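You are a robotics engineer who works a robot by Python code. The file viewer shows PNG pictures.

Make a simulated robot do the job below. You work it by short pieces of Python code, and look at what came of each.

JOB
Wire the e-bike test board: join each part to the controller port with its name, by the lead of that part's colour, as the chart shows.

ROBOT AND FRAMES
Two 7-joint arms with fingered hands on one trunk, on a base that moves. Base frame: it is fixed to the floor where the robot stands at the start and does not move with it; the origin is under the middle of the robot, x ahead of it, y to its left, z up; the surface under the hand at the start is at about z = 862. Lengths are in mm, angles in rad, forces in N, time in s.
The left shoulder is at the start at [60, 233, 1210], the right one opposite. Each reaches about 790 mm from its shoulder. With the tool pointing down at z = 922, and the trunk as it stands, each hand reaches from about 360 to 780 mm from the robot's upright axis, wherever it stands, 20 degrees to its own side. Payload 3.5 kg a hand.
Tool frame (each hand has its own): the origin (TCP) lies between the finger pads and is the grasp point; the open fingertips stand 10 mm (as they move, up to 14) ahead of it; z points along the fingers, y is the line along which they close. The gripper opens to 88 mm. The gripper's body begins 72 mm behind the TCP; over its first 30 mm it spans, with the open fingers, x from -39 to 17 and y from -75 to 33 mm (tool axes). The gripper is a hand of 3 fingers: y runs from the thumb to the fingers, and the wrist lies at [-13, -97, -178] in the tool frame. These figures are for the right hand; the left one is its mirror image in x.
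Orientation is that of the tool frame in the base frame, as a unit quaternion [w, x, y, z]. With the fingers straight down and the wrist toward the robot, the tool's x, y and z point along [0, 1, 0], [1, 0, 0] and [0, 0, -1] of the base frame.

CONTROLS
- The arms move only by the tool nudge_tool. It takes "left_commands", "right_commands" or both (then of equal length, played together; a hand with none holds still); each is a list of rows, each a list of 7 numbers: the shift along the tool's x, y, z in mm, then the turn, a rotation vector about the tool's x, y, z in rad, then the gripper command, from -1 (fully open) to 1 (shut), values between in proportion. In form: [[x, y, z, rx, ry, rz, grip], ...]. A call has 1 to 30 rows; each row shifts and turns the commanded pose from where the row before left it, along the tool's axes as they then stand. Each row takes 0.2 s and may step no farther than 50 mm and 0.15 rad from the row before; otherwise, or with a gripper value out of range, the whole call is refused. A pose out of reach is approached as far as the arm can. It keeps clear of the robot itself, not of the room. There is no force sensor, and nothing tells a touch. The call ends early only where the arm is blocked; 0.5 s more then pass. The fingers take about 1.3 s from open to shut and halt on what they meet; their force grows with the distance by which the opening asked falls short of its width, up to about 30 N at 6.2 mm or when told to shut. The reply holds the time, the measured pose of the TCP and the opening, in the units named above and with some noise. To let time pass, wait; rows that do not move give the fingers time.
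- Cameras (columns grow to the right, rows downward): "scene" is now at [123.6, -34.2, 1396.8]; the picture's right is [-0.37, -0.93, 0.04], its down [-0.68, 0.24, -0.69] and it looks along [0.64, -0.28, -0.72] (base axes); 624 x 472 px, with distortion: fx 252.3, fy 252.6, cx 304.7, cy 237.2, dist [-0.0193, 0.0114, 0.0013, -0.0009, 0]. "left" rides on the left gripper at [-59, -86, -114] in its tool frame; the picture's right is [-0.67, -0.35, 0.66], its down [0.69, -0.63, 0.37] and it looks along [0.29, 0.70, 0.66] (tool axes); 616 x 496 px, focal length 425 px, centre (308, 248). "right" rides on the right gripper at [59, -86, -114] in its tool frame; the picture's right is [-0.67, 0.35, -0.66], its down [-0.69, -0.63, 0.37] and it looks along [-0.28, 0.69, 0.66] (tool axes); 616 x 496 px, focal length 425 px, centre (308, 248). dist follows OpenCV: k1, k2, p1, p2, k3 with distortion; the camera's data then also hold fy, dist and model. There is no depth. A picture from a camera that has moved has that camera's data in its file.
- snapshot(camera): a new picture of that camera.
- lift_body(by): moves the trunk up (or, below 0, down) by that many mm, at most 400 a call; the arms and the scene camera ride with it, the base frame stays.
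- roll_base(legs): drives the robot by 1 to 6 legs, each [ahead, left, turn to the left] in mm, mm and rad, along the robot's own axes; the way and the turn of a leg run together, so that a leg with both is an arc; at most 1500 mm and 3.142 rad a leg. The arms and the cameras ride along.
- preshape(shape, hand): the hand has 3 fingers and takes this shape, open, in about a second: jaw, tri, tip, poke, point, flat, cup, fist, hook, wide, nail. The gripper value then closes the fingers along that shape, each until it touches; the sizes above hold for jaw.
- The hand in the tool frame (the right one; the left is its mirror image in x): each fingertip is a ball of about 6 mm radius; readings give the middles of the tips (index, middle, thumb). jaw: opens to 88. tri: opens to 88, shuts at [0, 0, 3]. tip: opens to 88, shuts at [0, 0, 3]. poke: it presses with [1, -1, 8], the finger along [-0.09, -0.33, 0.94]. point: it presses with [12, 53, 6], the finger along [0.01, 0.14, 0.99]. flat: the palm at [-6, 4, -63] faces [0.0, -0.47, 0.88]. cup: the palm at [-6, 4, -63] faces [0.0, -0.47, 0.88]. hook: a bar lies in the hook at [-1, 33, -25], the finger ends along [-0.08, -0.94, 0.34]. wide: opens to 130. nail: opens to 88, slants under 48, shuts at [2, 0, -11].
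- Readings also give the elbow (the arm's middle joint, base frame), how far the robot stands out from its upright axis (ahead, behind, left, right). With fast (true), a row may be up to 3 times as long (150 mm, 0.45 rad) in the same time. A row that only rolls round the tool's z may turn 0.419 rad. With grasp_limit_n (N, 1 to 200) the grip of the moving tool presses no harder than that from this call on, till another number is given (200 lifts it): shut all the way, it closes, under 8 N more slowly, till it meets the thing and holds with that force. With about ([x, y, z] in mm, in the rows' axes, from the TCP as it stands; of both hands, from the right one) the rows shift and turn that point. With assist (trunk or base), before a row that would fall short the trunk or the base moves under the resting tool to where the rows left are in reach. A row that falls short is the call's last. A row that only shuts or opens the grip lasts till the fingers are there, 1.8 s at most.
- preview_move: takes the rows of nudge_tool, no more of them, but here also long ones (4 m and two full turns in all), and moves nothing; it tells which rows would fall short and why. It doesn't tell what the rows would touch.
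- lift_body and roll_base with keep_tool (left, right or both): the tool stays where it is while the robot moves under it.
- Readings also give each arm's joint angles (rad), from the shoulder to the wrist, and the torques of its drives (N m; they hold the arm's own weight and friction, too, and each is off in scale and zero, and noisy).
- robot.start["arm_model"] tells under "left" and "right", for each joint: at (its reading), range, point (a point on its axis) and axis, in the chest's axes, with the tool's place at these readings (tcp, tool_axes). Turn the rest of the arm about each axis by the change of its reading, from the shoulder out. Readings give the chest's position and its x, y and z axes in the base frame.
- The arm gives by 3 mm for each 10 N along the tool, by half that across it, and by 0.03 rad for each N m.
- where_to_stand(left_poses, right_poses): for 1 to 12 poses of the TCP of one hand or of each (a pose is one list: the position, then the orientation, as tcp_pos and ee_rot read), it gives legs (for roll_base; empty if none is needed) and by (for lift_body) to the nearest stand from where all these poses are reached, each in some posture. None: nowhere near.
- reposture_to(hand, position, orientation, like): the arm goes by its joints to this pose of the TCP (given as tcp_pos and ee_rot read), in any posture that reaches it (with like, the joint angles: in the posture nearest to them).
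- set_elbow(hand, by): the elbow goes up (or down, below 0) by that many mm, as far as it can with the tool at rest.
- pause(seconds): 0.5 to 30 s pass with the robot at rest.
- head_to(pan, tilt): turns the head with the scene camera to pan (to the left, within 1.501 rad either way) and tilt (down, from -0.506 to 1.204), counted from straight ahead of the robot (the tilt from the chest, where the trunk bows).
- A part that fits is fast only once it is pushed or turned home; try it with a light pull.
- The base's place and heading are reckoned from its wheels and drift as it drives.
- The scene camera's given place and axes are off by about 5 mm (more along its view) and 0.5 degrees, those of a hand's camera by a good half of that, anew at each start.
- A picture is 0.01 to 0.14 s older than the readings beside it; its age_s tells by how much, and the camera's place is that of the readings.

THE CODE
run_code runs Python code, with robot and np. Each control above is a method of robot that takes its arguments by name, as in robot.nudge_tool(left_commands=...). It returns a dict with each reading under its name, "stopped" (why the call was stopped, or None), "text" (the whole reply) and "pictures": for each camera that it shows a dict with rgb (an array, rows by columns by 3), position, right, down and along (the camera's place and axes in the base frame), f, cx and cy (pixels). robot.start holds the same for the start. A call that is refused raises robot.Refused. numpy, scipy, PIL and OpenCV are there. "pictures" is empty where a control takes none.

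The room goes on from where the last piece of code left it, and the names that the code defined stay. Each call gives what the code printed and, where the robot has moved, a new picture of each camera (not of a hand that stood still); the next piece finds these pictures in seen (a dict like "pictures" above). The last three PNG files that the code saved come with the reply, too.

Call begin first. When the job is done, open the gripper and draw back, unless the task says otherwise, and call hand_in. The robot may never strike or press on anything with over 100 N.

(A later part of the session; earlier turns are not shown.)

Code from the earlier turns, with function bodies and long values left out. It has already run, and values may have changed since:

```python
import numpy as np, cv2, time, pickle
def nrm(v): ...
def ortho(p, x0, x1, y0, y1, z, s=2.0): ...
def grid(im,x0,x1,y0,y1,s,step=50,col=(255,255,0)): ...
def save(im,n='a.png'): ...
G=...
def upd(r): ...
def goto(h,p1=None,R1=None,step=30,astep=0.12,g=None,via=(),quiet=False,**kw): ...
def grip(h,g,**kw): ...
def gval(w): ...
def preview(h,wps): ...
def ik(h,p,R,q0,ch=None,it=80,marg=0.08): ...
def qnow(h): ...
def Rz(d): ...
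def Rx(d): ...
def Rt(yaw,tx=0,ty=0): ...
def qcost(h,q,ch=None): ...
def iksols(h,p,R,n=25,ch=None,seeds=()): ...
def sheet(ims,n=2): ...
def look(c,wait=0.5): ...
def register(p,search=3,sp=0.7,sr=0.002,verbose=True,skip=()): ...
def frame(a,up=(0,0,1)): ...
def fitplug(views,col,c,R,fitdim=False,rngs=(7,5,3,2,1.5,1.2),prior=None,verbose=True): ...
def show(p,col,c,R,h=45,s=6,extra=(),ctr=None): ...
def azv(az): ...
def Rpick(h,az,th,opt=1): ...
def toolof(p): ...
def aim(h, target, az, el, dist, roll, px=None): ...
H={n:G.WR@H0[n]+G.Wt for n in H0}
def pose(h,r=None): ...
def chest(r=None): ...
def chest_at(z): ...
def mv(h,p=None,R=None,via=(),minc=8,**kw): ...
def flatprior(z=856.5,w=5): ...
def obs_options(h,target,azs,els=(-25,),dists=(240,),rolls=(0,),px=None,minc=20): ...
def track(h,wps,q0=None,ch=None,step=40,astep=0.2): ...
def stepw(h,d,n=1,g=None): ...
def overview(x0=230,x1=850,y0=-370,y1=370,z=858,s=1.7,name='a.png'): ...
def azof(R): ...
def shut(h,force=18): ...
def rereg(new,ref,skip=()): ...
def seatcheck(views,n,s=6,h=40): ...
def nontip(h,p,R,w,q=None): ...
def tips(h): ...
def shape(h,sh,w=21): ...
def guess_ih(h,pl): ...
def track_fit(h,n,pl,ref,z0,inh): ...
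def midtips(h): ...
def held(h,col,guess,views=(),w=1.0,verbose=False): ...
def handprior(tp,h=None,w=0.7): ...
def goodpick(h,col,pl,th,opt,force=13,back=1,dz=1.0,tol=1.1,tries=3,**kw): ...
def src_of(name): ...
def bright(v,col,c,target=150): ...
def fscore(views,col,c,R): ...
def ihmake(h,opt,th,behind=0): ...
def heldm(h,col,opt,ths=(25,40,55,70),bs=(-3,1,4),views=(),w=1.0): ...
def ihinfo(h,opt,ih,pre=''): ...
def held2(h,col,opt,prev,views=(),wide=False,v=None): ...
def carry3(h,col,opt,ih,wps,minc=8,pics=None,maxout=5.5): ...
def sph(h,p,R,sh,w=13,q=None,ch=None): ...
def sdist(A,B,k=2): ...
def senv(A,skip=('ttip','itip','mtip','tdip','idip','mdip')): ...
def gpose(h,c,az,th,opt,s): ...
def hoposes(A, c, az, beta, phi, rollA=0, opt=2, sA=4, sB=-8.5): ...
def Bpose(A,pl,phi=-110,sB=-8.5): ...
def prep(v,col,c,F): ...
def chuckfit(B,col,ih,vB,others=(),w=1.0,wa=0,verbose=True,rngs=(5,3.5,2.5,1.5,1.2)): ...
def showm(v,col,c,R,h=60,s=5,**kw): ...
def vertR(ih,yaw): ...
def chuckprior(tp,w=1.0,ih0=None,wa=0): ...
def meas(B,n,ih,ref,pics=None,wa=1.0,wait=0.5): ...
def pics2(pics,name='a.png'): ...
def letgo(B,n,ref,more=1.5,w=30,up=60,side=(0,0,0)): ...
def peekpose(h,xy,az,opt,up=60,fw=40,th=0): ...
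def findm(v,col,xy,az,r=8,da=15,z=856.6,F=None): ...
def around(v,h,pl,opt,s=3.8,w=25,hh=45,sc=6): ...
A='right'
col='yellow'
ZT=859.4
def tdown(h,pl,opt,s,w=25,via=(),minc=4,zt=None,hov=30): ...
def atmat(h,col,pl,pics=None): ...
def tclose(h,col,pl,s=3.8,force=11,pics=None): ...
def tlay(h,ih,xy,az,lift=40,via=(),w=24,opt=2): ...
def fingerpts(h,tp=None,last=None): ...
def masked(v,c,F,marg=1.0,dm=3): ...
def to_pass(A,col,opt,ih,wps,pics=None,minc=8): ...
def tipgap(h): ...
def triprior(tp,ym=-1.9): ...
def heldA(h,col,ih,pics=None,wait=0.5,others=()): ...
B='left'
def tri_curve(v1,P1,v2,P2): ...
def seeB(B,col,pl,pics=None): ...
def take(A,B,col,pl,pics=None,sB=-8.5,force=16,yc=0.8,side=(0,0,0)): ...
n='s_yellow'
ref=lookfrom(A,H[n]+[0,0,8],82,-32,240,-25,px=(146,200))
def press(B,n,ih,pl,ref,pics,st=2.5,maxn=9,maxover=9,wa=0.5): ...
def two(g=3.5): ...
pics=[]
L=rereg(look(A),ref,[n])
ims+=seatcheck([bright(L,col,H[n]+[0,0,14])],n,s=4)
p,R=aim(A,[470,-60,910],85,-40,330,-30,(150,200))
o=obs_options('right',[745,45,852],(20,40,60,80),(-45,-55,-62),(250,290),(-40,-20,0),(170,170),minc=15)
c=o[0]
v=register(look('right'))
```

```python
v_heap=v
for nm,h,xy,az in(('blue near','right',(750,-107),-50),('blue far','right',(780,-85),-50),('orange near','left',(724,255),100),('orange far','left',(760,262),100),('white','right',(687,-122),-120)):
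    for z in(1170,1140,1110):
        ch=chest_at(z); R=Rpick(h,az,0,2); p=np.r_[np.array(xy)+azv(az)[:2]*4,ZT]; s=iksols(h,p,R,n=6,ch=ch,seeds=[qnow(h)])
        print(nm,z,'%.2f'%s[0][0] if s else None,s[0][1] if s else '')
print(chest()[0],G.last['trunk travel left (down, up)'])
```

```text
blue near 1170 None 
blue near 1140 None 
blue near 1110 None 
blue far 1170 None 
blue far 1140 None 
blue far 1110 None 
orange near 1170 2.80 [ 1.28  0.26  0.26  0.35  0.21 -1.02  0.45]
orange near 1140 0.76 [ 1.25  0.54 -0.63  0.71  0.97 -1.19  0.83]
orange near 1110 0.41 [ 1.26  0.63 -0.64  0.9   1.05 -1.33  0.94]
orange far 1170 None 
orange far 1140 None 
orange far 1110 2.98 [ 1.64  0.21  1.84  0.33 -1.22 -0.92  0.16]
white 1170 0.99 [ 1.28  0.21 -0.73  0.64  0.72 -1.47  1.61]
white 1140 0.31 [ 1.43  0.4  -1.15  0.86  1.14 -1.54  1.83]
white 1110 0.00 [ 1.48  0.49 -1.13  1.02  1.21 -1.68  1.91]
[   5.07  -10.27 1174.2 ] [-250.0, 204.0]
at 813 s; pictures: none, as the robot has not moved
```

```python
mv('right',[540,-260,1020],Rt(45,0,10))
upd(robot.lift_body(by=1112-chest()[0][2],keep_tool='both')); print(chest()[0])
A='left'; col='orange'
grip(A,gval(25))
p,R=peekpose(A,(735,260),100,2,up=75,fw=30); R=Rz(-8)@R; p=p+[-20,0,0]; print(p)
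mv(A,p,R,via=[([600,280,1020],Rt(-30))])
v=register(look(A)); pl,vv=findm(v,col,(760,262),100); pl2,_=findm(v,col,(724,255),100)
save(sheet([showm(vv,col,*pl,h=55,s=5),around(v,A,pl,2)]),'a.png')
for roll in(0,5,9):
    R=Rpick(A,azof(pl[1]),0,2)@Rx(-roll); p=np.r_[pl[0][:2]+azv(azof(pl[1]))[:2]*4,ZT]; print(roll,R[:,2],preview(A,[(p,R)])['text'][:150],ik(A,p,R,qnow(A)))
```

```text
right at [ 541.84 -259.98 1020.  ] err [1.84 0.02 0.  ] ang 0.006 w 30.7
   q [ 1.    1.15 -0.59  1.58  2.1  -1.45  0.22] clr (97.0, 'mtip', 'table')
[  26.62  -10.77 1110.4 ]
[709.79 289.54 932.  ]
left at [710.93 290.23 932.9 ] err [1.14 0.69 0.9 ] ang 0.007 w 24.3
   q [ 1.29  0.84 -0.65  1.1   1.33 -1.45  0.84] clr (73.0, 'itip', 'table')
left reg 0 rms -1.00 d [0. 0. 0.] [0. 0. 0.]
orange at [765.97 262.4  856.7 ] az 102.1 sc [95, 95, 95, 95]
orange at [738.68 259.55 856.67] az 84.5 sc [101, 101, 19, 12]
0 [ 0.  0. -1.] every row is in reach
left fingertips at the last pose, as now bent (base frame): [[788.0, -35.0, 854.0], [788.0, -21.0, 853.0], [750.0, -31.0, 854.0] (array([ 1.47,  0.5 , -0.73,  0.4 ,  1.09, -1.1 ,  0.72]), True)
5 [ 0.09  0.02 -1.  ] every row is in reach
left fingertips at the last pose, as now bent (base frame): [[788.0, -35.0, 855.0], [788.0, -21.0, 855.0], [751.0, -31.0, 852.0] (array([ 1.36,  0.58, -0.74,  0.67,  0.99, -1.1 ,  0.88]), True)
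9 [ 0.15  0.03 -0.99] every row is in reach
left fingertips at the last pose, as now bent (base frame): [[788.0, -35.0, 857.0], [788.0, -21.0, 856.0], [751.0, -31.0, 851.0] (array([ 1.3 ,  0.62, -0.75,  0.79,  0.9 , -1.08,  0.97]), True)
at 821 s; pictures: scene, right, left, a.png
```

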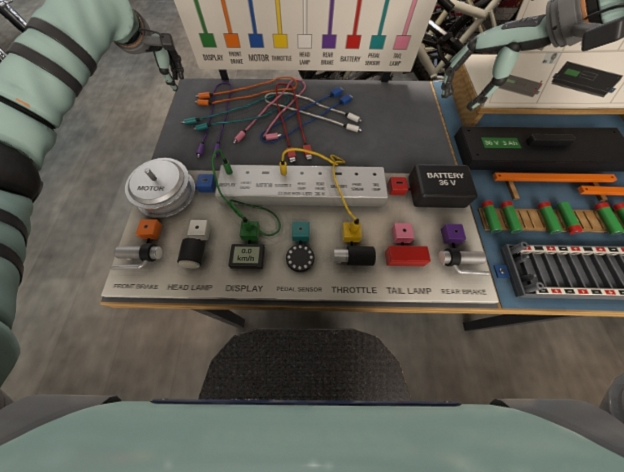

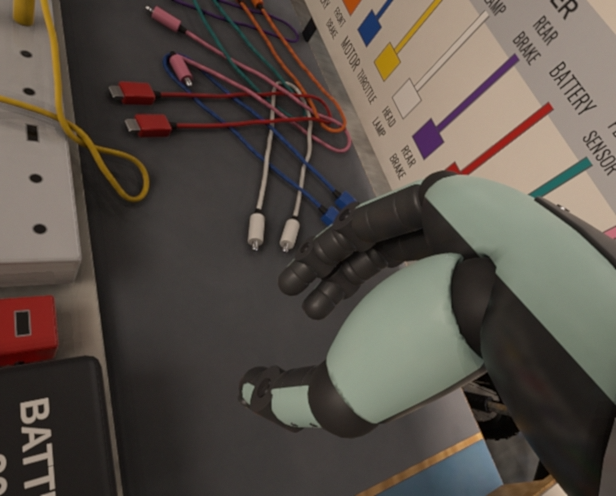

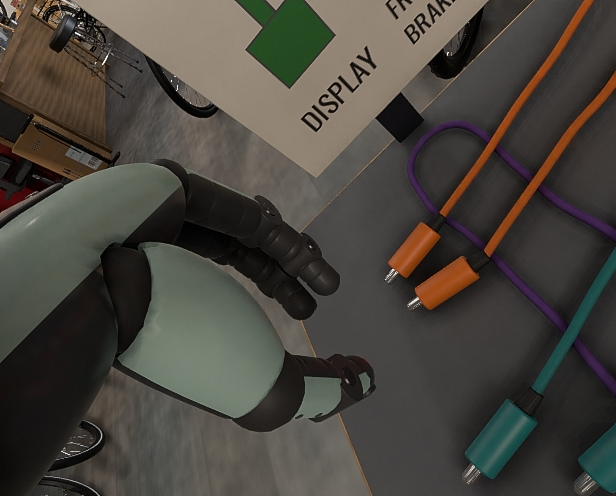

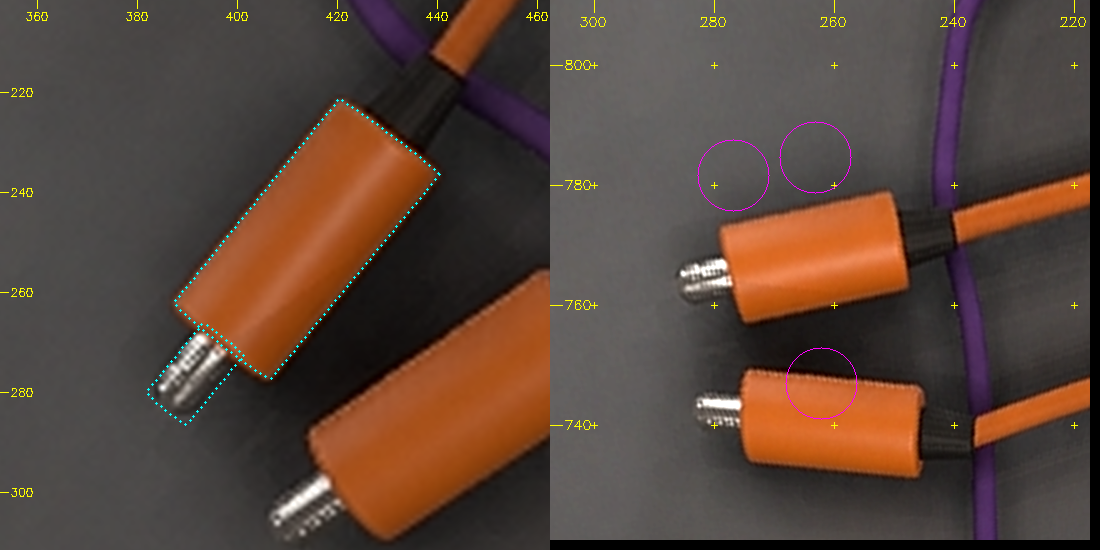

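```python
code='''
def tdown(h,pl,opt,s,w=25,via=(),minc=4,zt=None,hov=30,roll=1.5,yoff=0,daz=0):
    az=azof(pl[1]); R=Rpick(h,az+daz,0,opt)@Rx(-roll); p=pl[0]+azv(az)*s+R[:,1]*(0.8+yoff); p[2]=zt or ZT
    c=nontip(h,p,R,w)
    if c[0][0]<minc: raise RuntimeError('pick clearance %s'%c)
    if abs(G.last[h+'_grip_width']-w)>2.5: grip(h,gval(w))
    mv(h,p+[0,0,hov],R,via=via,minc=minc,quiet=True)
    t=preview(h,[(p,R)])['text']
    if not t.startswith('every'): raise RuntimeError(t[:300])
    goto(h,p+[0,0,16],R,step=8,quiet=True); e1=pose(h)[0]-p-[0,0,16]
    stepw(h,-e1*0.7+[0,0,-8],2); e2=pose(h)[0]-p-[0,0,8]; e=(e2+e1*0.3)/2
    stepw(h,-e+[0,0,-8],3); e=pose(h)[0]-p; print('down err',e,qnow(h))
    if e[2]>0.8: stepw(h,[0,0,-min(e[2]-0.5,1.2)])
ZT=859.0
'''
open('lib59.py','w').write(code); exec(code)
pics=[]
tdown(A,pl,2,3.8,w=20,roll=3,yoff=2)
ih,pl=tclose(A,col,pl,s=3.8,pics=pics)
stepw(A,[0,0,12],3); ih,q,v=heldA(A,col,ih,pics); print(tips(A))
save(sheet(pics,5),'a.png')
```

```text
down err [-1.04 -0.11  2.1 ] [ 1.4   0.56 -0.74  0.59  1.04 -1.11  0.83]
   at mat: c [-4.63 -3.14  3.4 ] skew -1.6 s 4.6 sc 84
width 7.7 [[-7.1, 9.4, 3.0], [8.1, 9.8, 3.7], [0.3, -11.8, 1.9]]
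   in A [-3.8 -1.   4.3] [1.0, 0.0, 0.03] sc 80 gap 21.4 mid -1.1
w 7.7 i [-7.1  9.4  3. ] m [8.1 9.8 3.7] t [  0.3 -11.8   1.9]
at 830 s; pictures: scene, left, a.png
```

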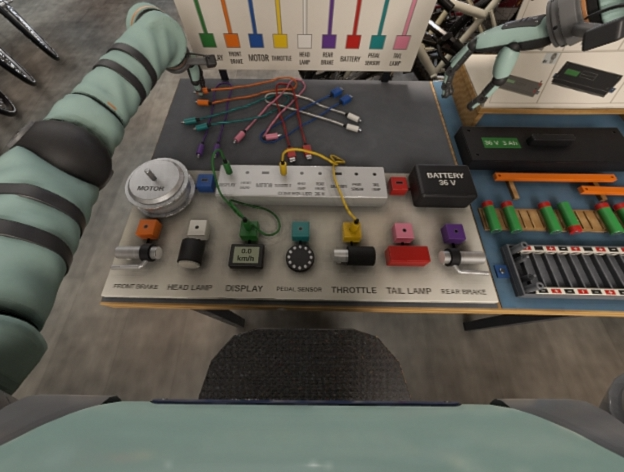

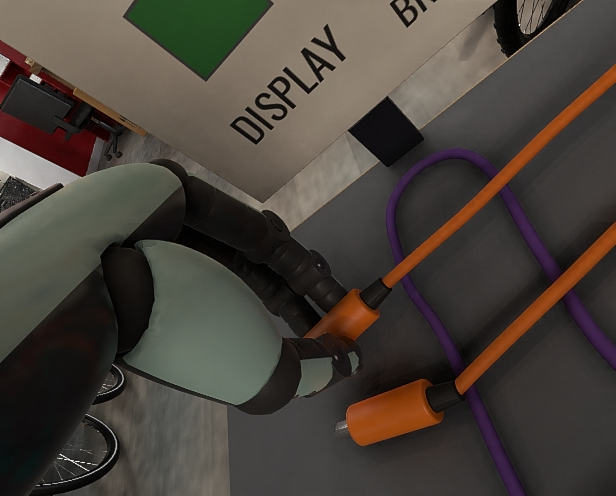

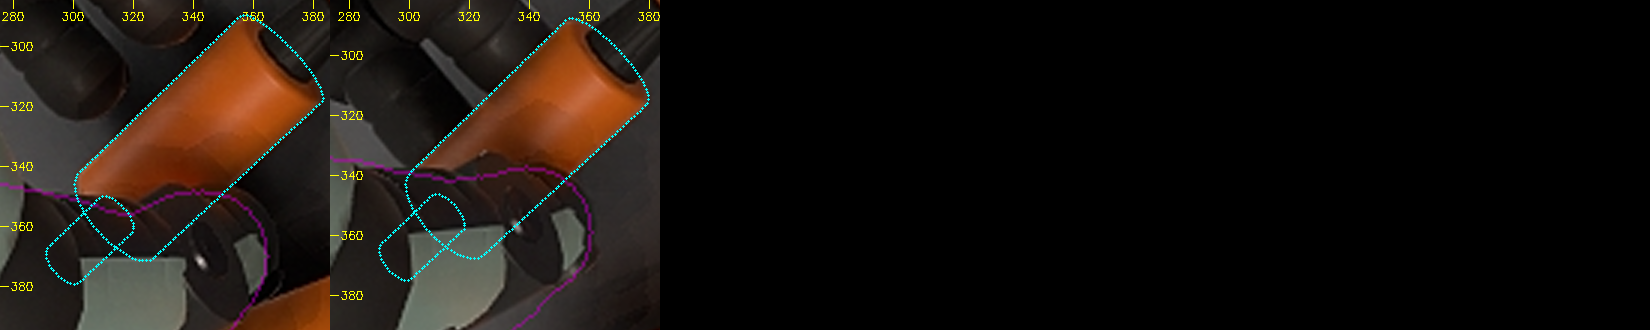

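```python
pics=[]
try:
    ih,pl,vA=to_pass(A,col,2,ih,[([735,250,910],98,8),([670,200,960],90,28)],pics)
    upd(robot.lift_body(by=1170-chest()[0][2],keep_tool='both')); print(chest()[0])
    ih,pl,vA=to_pass(A,col,2,ih,[([550,60,1000],70,62)],pics)
finally: save(sheet(pics,5),'b.png')
B='right'; pB,RB=Bpose(A,pl); pre=pB+RB@[50,0,-40]
tr=track(B,[(pre+[0,-50,20],RB),(pre,RB),(pB,RB)]); print(None if tr is None else (tr[-1],qcost(B,tr[-1])))
sc=overview()
```

```text
[733. 255. 912.]   in A [-3.6 -1.   4.4] [1.0, 0.01, -0.01] sc 60 gap 20.6 mid -1.0
[670. 203. 963.]   in A [-3.6 -0.9  4.9] [1.0, 0.01, -0.04] sc 53 gap 20.2 mid -0.8
   q [ 1.13  0.85 -0.45  1.35  1.57 -1.39  1.02]
[   6.63  -10.57 1173.2 ]
[551.  64. 998.]   in A [-3.  -0.8  6.4] [0.99, -0.02, -0.11] sc 62 gap 20.5 mid -0.9
   q [ 0.79  0.61 -0.35  1.5   1.94 -1.18  0.76]
(array([ 1.03,  0.39, -0.53,  1.37,  1.96, -1.18, -0.68]), np.float64(0.12648407679620466))
at 841 s; pictures: scene, left, b.png, a.png
```

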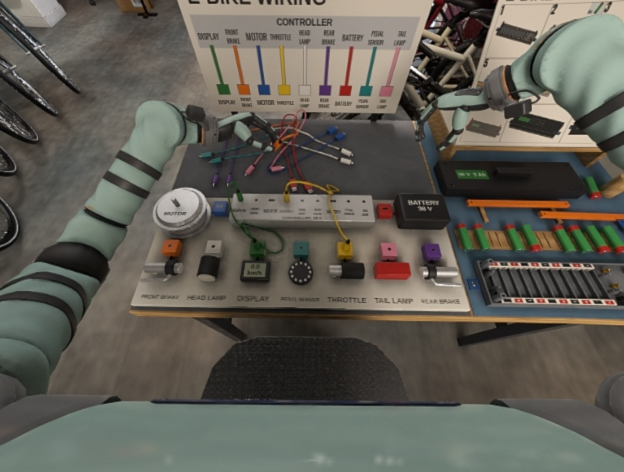

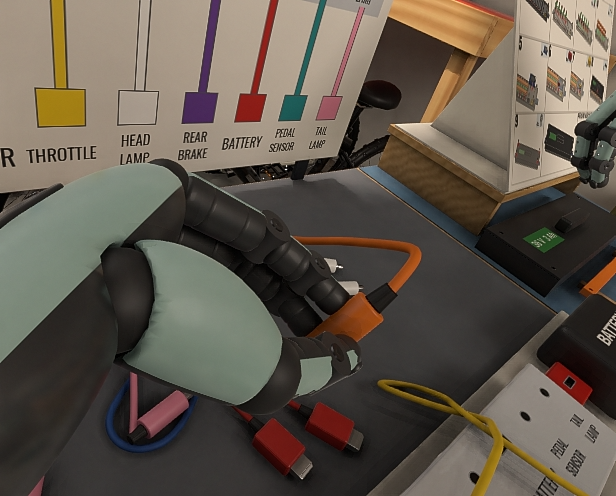

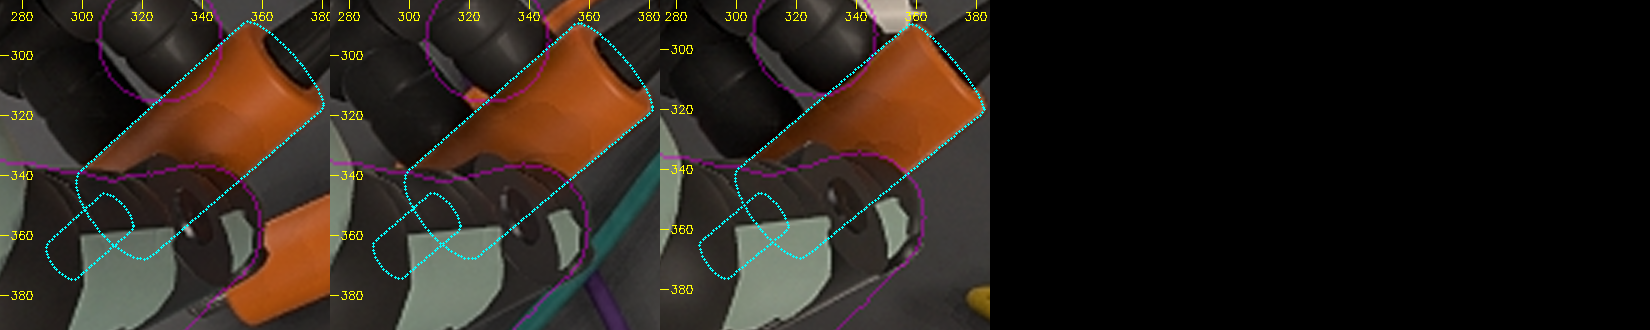

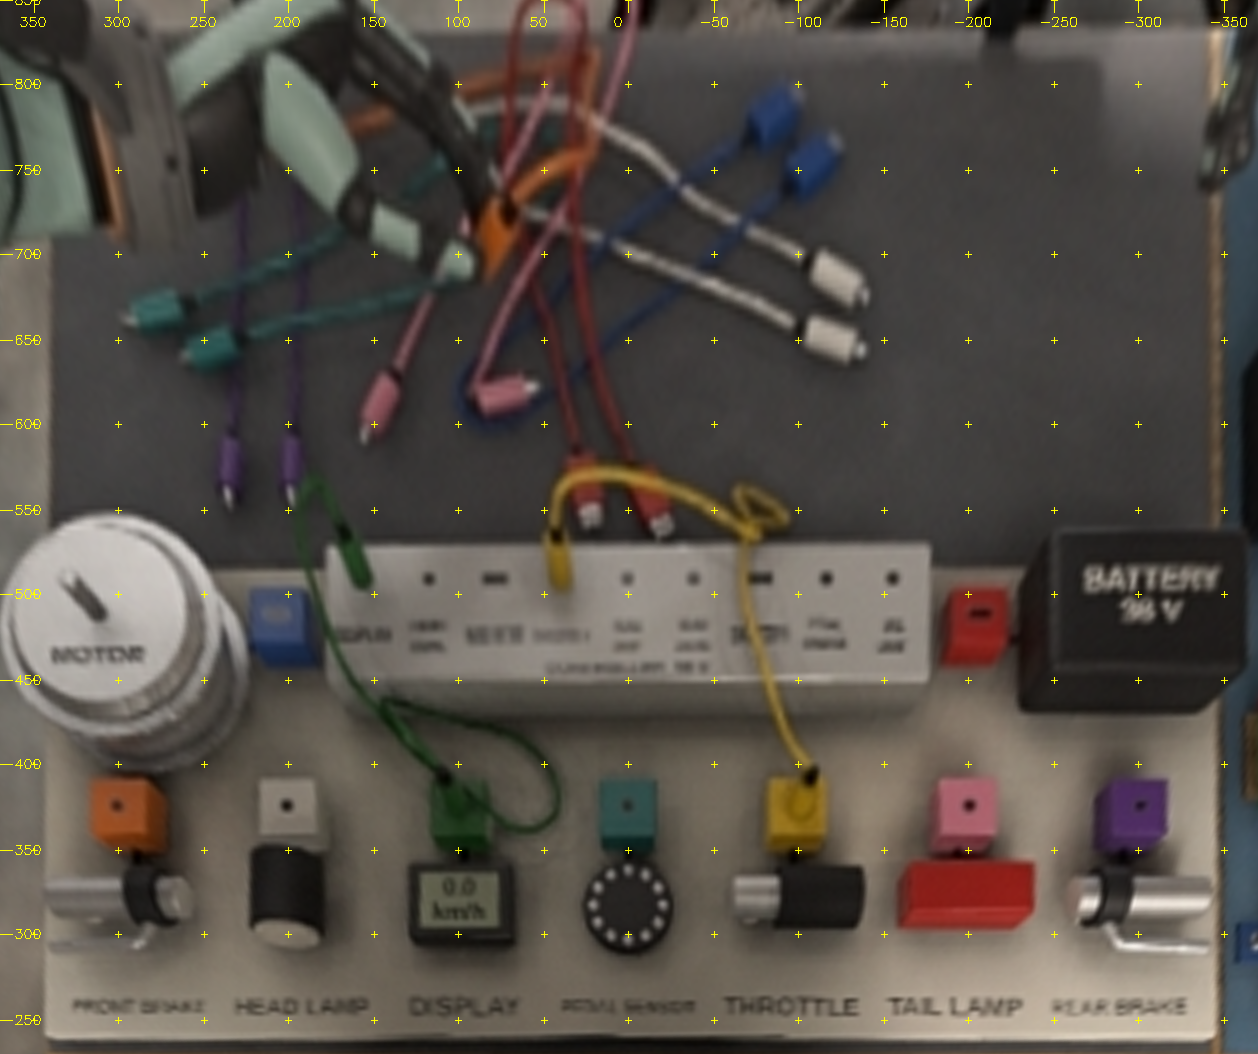

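```python
code='''
def approach(A,B,col,pl,vA,pics=None,ax=-14,w=34,sB=-8.5,phi=-110,via=None):
    m=1 if B=='right' else -1
    if abs(G.last[B+'_grip_width']-w)>3: grip(B,gval(w))
    pB,RB=Bpose(A,pl,phi,sB); p1=pB+RB@[50*m,0,ax-8]
    via=[(p1+[-5,-50*m,35],RB)] if via is None else via
    mv(B,p1,RB,via=via,minc=8,quiet=True); mv(B,pB+RB@[0,0,ax],RB,step=9,minc=1,quiet=True)
    vB=register(look(B),verbose=False); tb=toolof(vB); F=[fingerpts(B,tb),fingerpts(A,toolof(vA))]; c0,R0=pl
    V=[vA,prep(vB,col,c0,F)]; pr=lambda c,R:np.r_[(c-c0)*0.2,(R[:,2]-R0[:,2])*25,(R[:,0]-R0[:,0])*15]
    q=fitplug(V,col,c0,R0,prior=pr,verbose=False,rngs=(8,5,3,2,1.5)); ih=(tb[1].T@(q[0]-tb[0]),tb[1].T@q[1]); tp=toolof(vA)
    print('   in B',ih[0].round(1),ih[1][:,2].round(2).tolist(),'in A',(tp[1].T@(q[0]-tp[0])).round(1),'sc',[round(fscore([x],col,*q)) for x in V])
    if pics is not None: pics+=[showm(x,col,*q,h=55,s=3) for x in V]
    return ih,q
def lower(B,ih,sB=-8.5,yc=0.8,w=24):
    d=ih[0]+ih[1][:,2]*sB-[0,yc,2.8]; stepw(B,pose(B)[1]@d,4); grip(B,gval(w))
'''
open('lib60.py','w').write(code); exec(code)
pics=[]
try:
    ih,pl,vA=to_pass(A,col,2,ih,[([575,60,995],70,60)],pics)
    ihB,pl=approach(A,B,col,pl,vA,pics)
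finally: save(sheet(pics,5),'b.png')
```

```text
[576.  62. 994.]   in A [-2.  -0.7  7. ] [0.99, -0.01, -0.15] sc 58 gap 19.5 mid -0.4
   q [ 0.86  0.58 -0.37  1.36  1.95 -1.21  0.69]
   in B [-0.8  0.9 25.4] [0.0, 0.01, 1.0] in A [-2.1 -0.9  6.7] sc [57, 0]
at 850 s; pictures: scene, right, left, b.png
```

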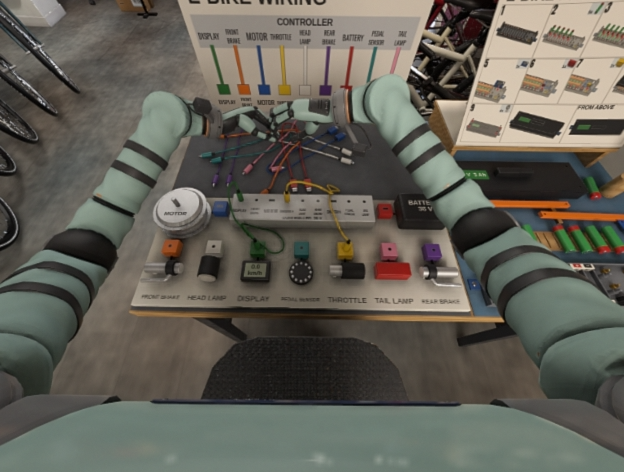

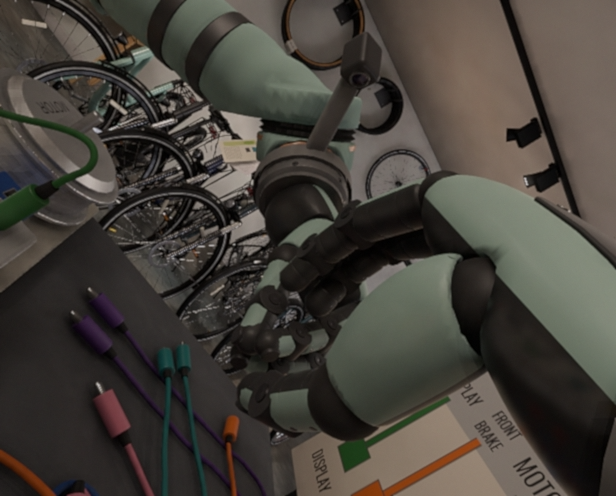

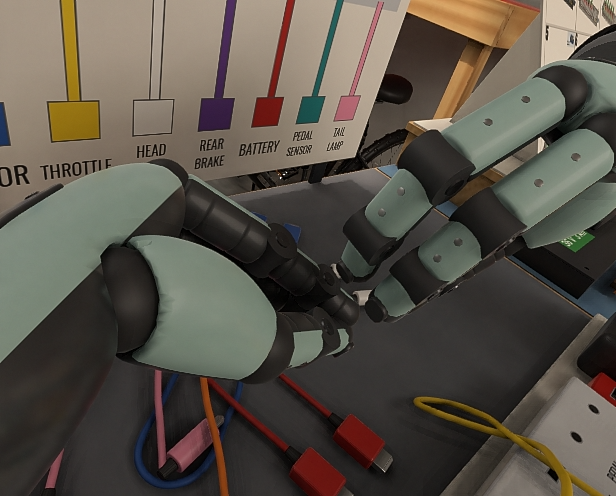

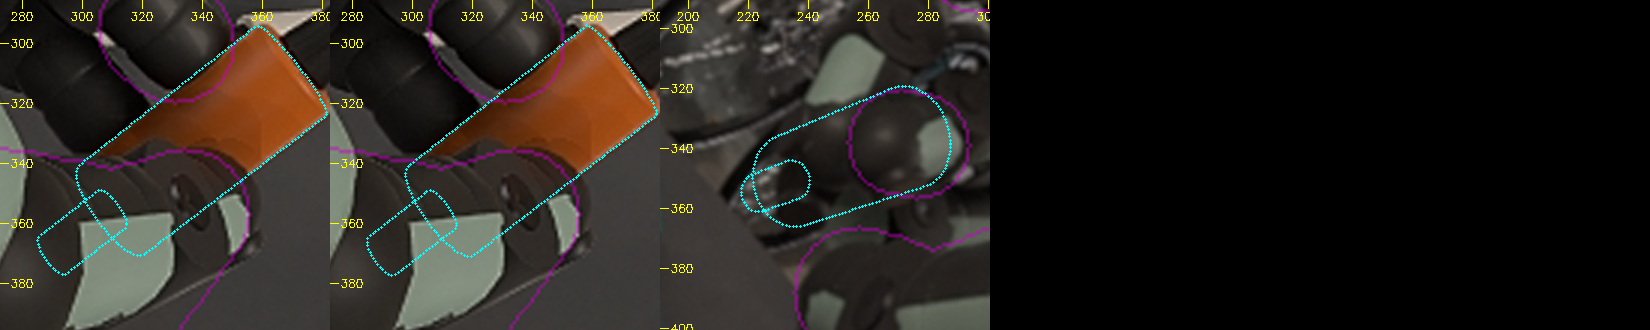

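```python
pB,RB=pose(B); mv(B,pB+[-20,-120,40],RB,minc=0); grip(A,gval(25))
mv(A,[520,230,1050],Rt(-50,0,-10)); mv(B,[540,-240,1030],Rt(50,0,5)); sc=overview()
```

```text
right at [ 548.3   -82.14 1050.1 ] err [-0.58 -3.92 -0.3 ] ang 0.002 w 34.2
   q [ 0.92  0.66 -0.34  1.5   2.26 -1.34 -0.73] clr (27.5, 'mtip', 'left_itip')
left at [ 522.41  229.54 1050.8 ] err [ 2.41 -0.46  0.8 ] ang 0.010 w 25.2
   q [ 0.97  1.03 -0.37  1.62  2.13 -1.75  0.35] clr (74.8, 'arm10', 'axle')
right at [ 540.81 -237.43 1028.2 ] err [ 0.81  2.57 -1.8 ] ang 0.006 w 34.2
   q [ 1.06  1.13 -0.63  1.64  2.05 -1.45  0.22] clr (103.5, 'arm3', 'nb')
at 859 s; pictures: scene, right, left, a.png
```

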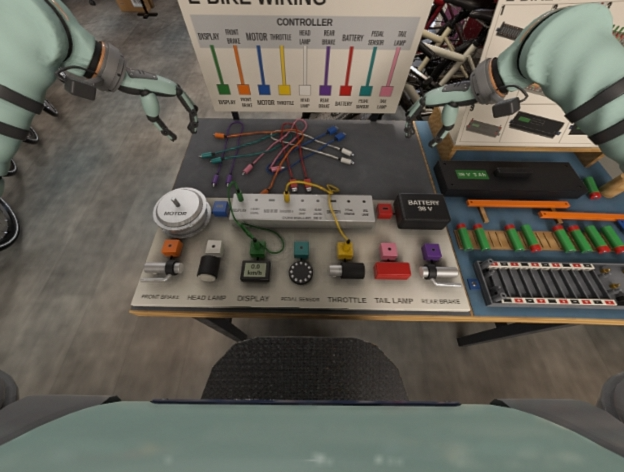

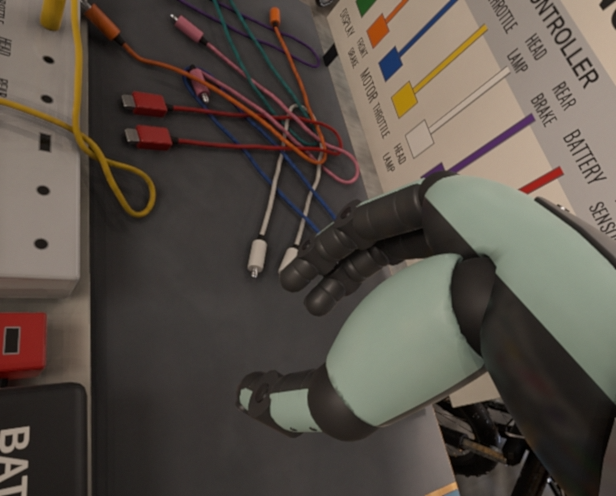

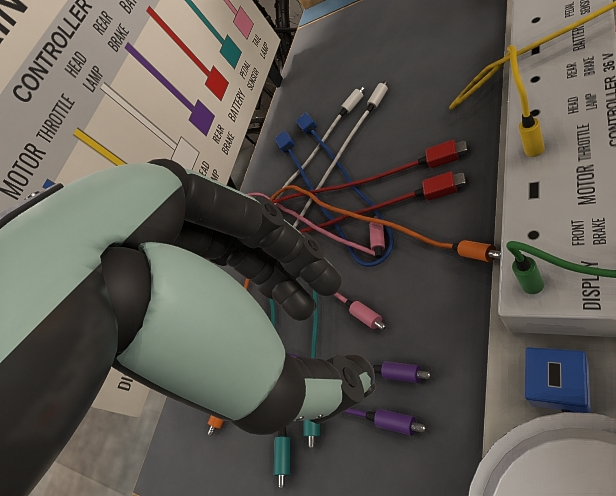

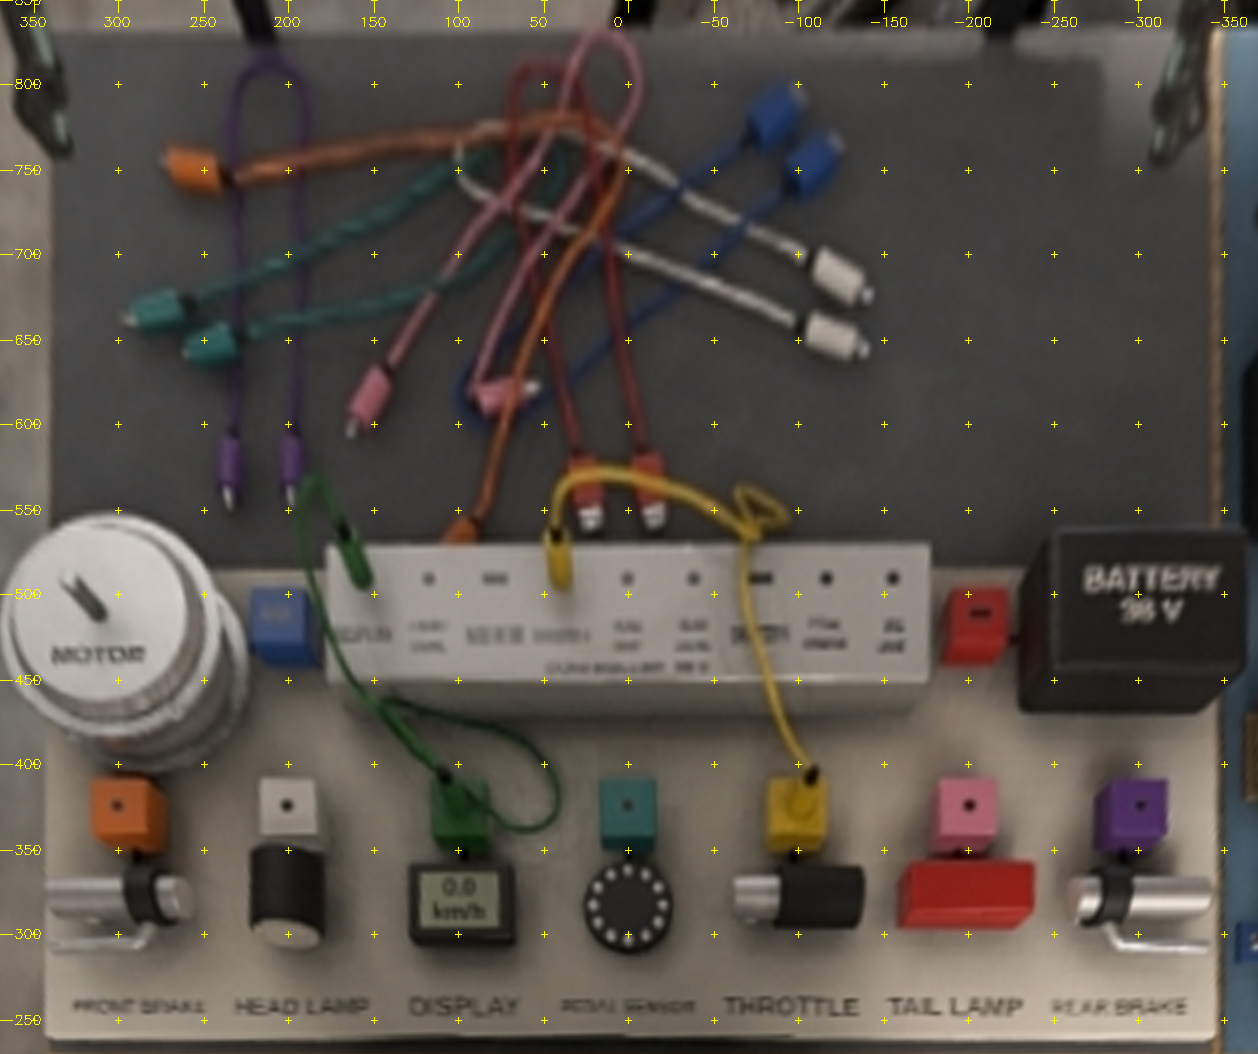

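```python
A='left'; col='orange'
R=Rpick(A,160,0,1); p=np.array([565,85,945.]); print(R[:,1])
mv(A,p,R,via=[([560,160,1020],Rt(-90))])
v=register(look(A)); pl,vv=findm(v,col,(528,98),155,z=857.5)
save(sheet([showm(vv,col,*pl,h=55,s=5),around(v,A,pl,1,s=-4,w=21)]),'a.png')
```

```text
[-0.34 -0.94 -0.  ]
left at [564.01  82.09 942.9 ] err [-0.99 -2.91 -2.1 ] ang 0.004 w 25.2
   q [ 1.22  0.43 -0.51  0.93  2.19 -2.09 -0.65] clr (65.7, 'itip', 'ctrl')
left reg 7 rms 0.15 d [-0.73  0.8   0.5 ] [-1.4  -2.42  0.02]
orange at [525.09  97.47 857.55] az 162.9 sc [72, 72, 72, 72]
at 862 s; pictures: scene, left, a.png
```

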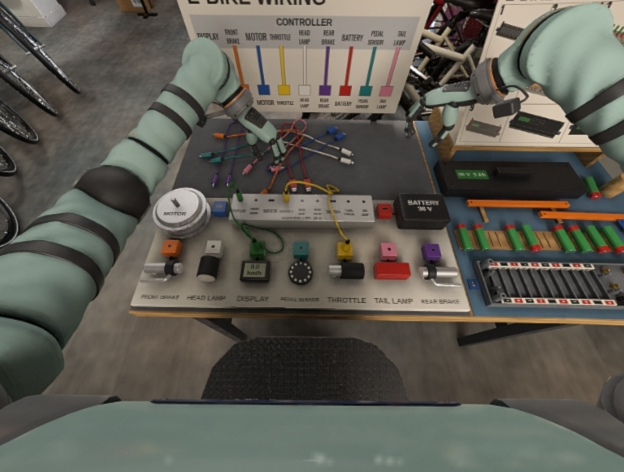

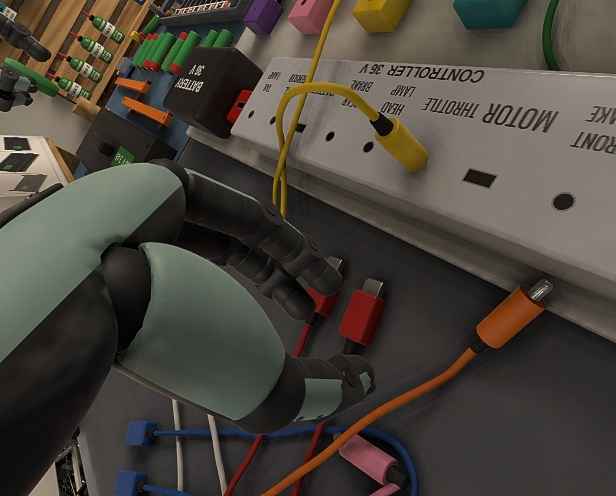

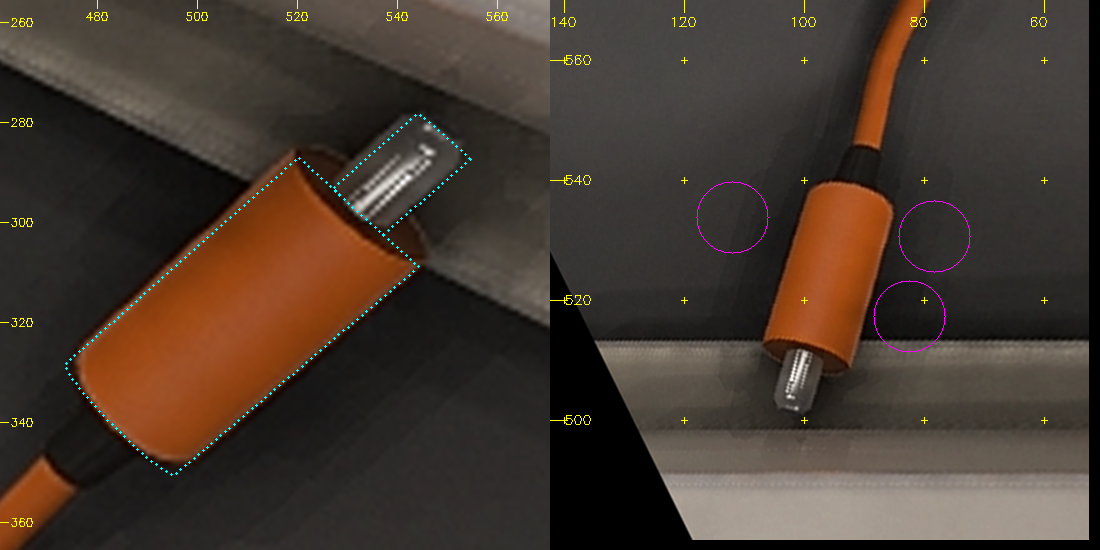

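```python
pr=lambda c,R: np.array([((c-R[:,2]*13.8)[2]-856.3)*3,((c+R[:,2]*11)[2]-864)*1])
a0=nrm(azv(163)+[0,0,0.3]); pl=fitplug([vv],col,[526,97,860],frame(a0),prior=pr)
save(showm(vv,col,*pl,h=55,s=5),'b.png')
shape(A,'tip',23)
t=pl[0]-pl[1][:,2]*4; R=Rpick(A,azof(pl[1]),0,1); p=t-R@[0,-0.8,2.8]+[0,0,-0.8]; print(t,p,nontip(A,p,R,23))
mv(A,p+[0,0,30],R,minc=4); goto(A,p+[0,0,12],R,step=8); e=pose(A)[0]-p-[0,0,12]; stepw(A,-e*0.7+[0,0,-12],4); print(pose(A)[0]-p)
shut(A,10)
stepw(A,[14,-4,8],3)
ih=guess_ih(A,(pl[0]+[14,-4,8],pl[1])); ih,q,v=held2(A,col,1,ih); save(show(v,col,*q,h=60,s=5),'a.png')
```

```text
orange c [524.41  98.98 860.85] axis [-0.859, 0.396, 0.325] az 155.3 n [(112, 128)] mad 0.21 
[527.85  97.4  859.55] [527.51  96.67 861.55] [(4.2, 'ipip', 'ctrl'), (18.9, 'mpip', 'ctrl'), (28.4, 'thenar', 'ctrl')]
left at [528.18  99.29 891.9 ] err [0.66 2.61 0.35] ang 0.003 w 20.4
   q [ 1.05  0.46 -0.52  1.1   2.17 -2.08 -0.7 ] clr (13.1, 'idip', 'ctrl')
left at [526.92  94.99 873.7 ] err [-0.59 -1.69  0.15] ang 0.004 w 20.4
[ 1.09 -2.17  0.25]
width 3.2 [[-1.7, 5.0, 3.8], [6.7, -3.2, -48.0], [0.6, -10.0, 2.5]]
   sc [58, 56, 48] th -24.5 ytilt 0.6 behind 5.1 outward -6.0 y 0.0 w 3.5
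at 872 s; pictures: scene, left, b.png, a.png
```

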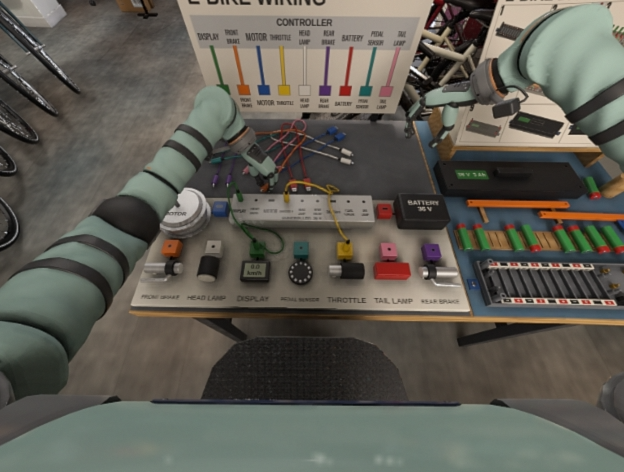

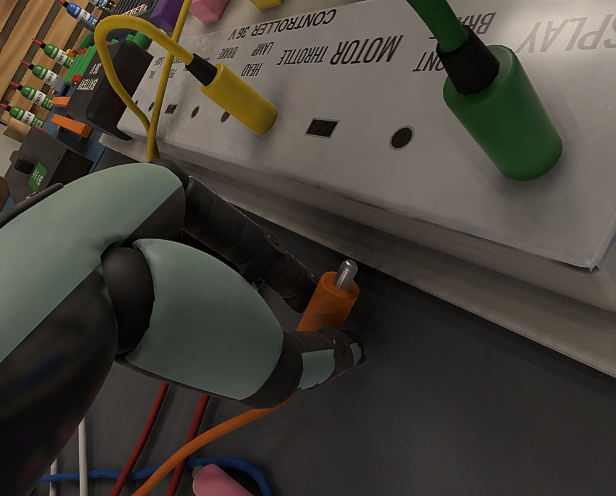

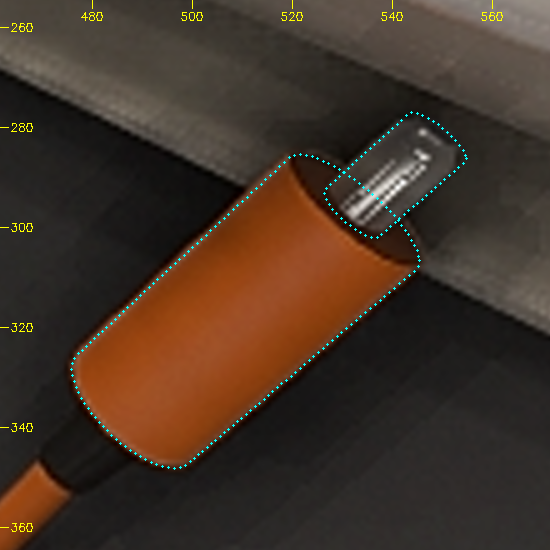

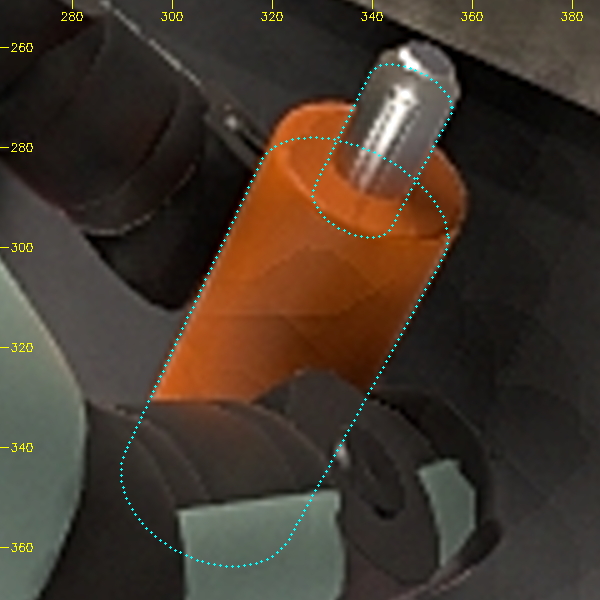

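```python
p,R=pose(A); Rn=Rz(18)@R
goto(A,[556,78,866],Rn,step=6); goto(A,[556,78,859.5],Rn,step=4); grip(A,gval(26)); goto(A,[560,78,925],Rn,step=10)
shape(A,'tri',24)
goto(A,[590,72,935],Rn,step=10)
v=register(look(A)); pl,vv=findm(v,col,(552,80),172)
save(sheet([showm(vv,col,*pl,h=55,s=5),around(v,A,pl,1,s=0,w=24)]),'a.png')
```

```text
left at [558.13  77.69 865.4 ] err [ 2.13 -0.31 -0.6 ] ang 0.002 w 3.3
left at [556.5   78.59 860.5 ] err [0.5  0.59 1.  ] ang 0.002 w 3.3
left at [559.86  76.81 924.1 ] err [-0.14 -1.19 -0.9 ] ang 0.003 w 27.9
left at [591.69  74.02 934.7 ] err [ 1.69  2.02 -0.3 ] ang 0.002 w 24.0
left reg 5 rms 0.04 d [-1.17  0.64  0.07] [ 0.49 -2.91 -0.02]
orange at [544.6   80.41 856.65] az -156.2 sc [49, 32, 20, 20]
at 882 s; pictures: scene, left, a.png
```

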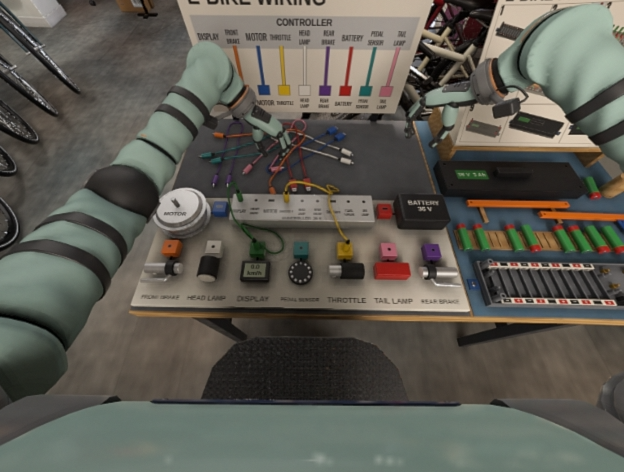

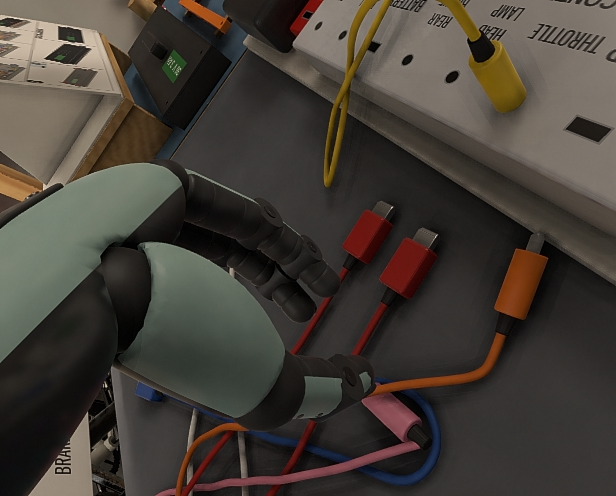

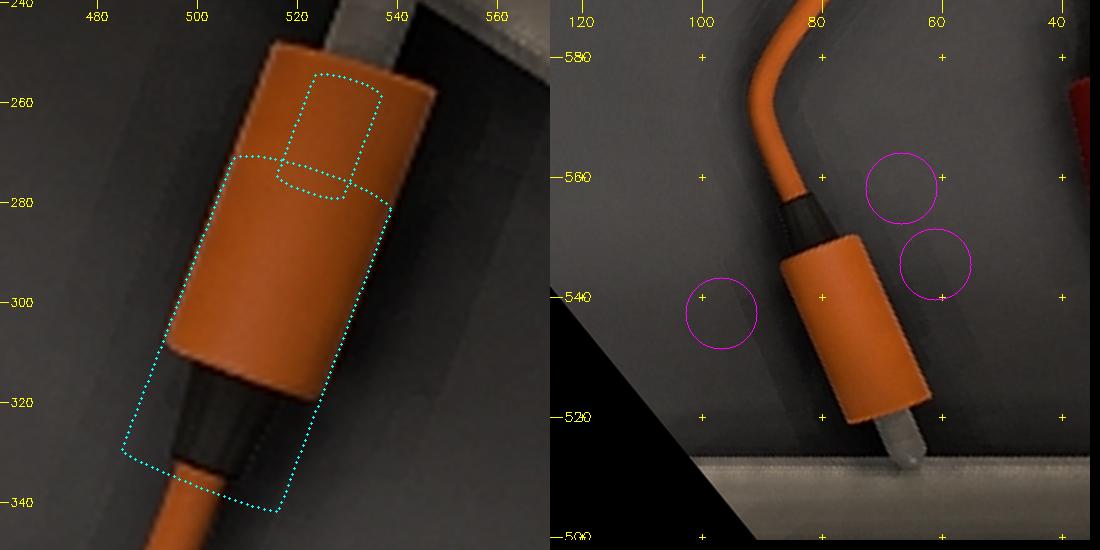

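```python
code='''
def findm(v,col,xy,az,r=8,da=15,z=856.6,F=None):
    c=np.array([xy[0],xy[1],z]); v=prep(v,col,c,F if F is not None else [fingerpts(v['cam'],toolof(v))]); best=[]
    def go(c,R): pl=fitplug([v],col,c,R,prior=flatprior(z,3),verbose=False,rngs=(8,5,3,1.5)); best.append((fscore([v],col,*pl),pl))
    for dx,dy in((0,0),(r,0),(-r,0),(0,r),(0,-r)):
        for d in((0,) if not da else(0,-da,da)): go(c+[dx,dy,0],frame(azv(az+d)))
    b=max(best,key=lambda t:t[0])[1]
    for s in(-14,-9,-4,4,9,14): go(b[0]+b[1][:,2]*s,b[1])
    best.sort(key=lambda t:-t[0]); pl=best[0][1]; print(col,'at',pl[0],'az %.1f'%azof(pl[1]),'sc',[round(b[0]) for b in best[:4]]); return pl,v
def tgrab(A,col,pl,opt,s=3.8,pics=None,force=11,zmax=3.7,tries=3,w=23,down=True,extra=1.0,**kw):
    if down: tdown(A,pl,opt,s,w=w,**kw)
    stepw(A,[0,0,-extra])
    for k in range(tries):
        ih,pl=tclose(A,col,pl,s=s,pics=pics if k==0 else None,force=force); z0=pose(A)[0][2]
        stepw(A,[0,0,13],3); ih,q,v=heldA(A,col,ih,pics); print('   closed at z %.1f'%z0,tips(A))
        if (0.5<ih[0][2]<zmax) or k==tries-1: break
        stepw(A,[0,0,-11.5],3); grip(A,gval(w)); stepw(A,[0,0,-1.5-np.clip(ih[0][2]-2.6,-1.5,1.5)],2); pl=(np.r_[q[0][:2],856.6],frame(azv(azof(q[1]))))
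    return ih,q,v
'''
open('lib61.py','w').write(code); exec(code)
pl,vv=findm(v,col,(536,75),-157); pics=[]
try: ih,q,v=tgrab(A,col,pl,1,s=0,pics=pics)
finally: save(sheet(pics,5),'a.png')
```

```text
orange at [535.04  76.23 856.65] az -156.6 sc [105, 105, 105, 105]
down err [-1.39  1.15  1.7 ] [ 0.81  0.49 -0.5   1.49  1.53 -1.49 -0.1 ]
   at mat: c [0.48 0.42 3.01] skew 5.3 s 0.4 sc 65
width 0.7 [[-6.6, 4.2, 3.2], [7.8, 5.3, 3.0], [-1.9, -13.7, 4.3]]
   in A [ 1.7 -4.5  0.7] [-0.96, 0.0, -0.28] sc 27 gap 18.2 mid -4.6
   closed at z 860.7 w 0.5 i [-6.7  3.8  4.4] m [7.8 5.3 3. ] t [ -1.9 -13.7   4.3]
at 892 s; pictures: scene, left, a.png
```

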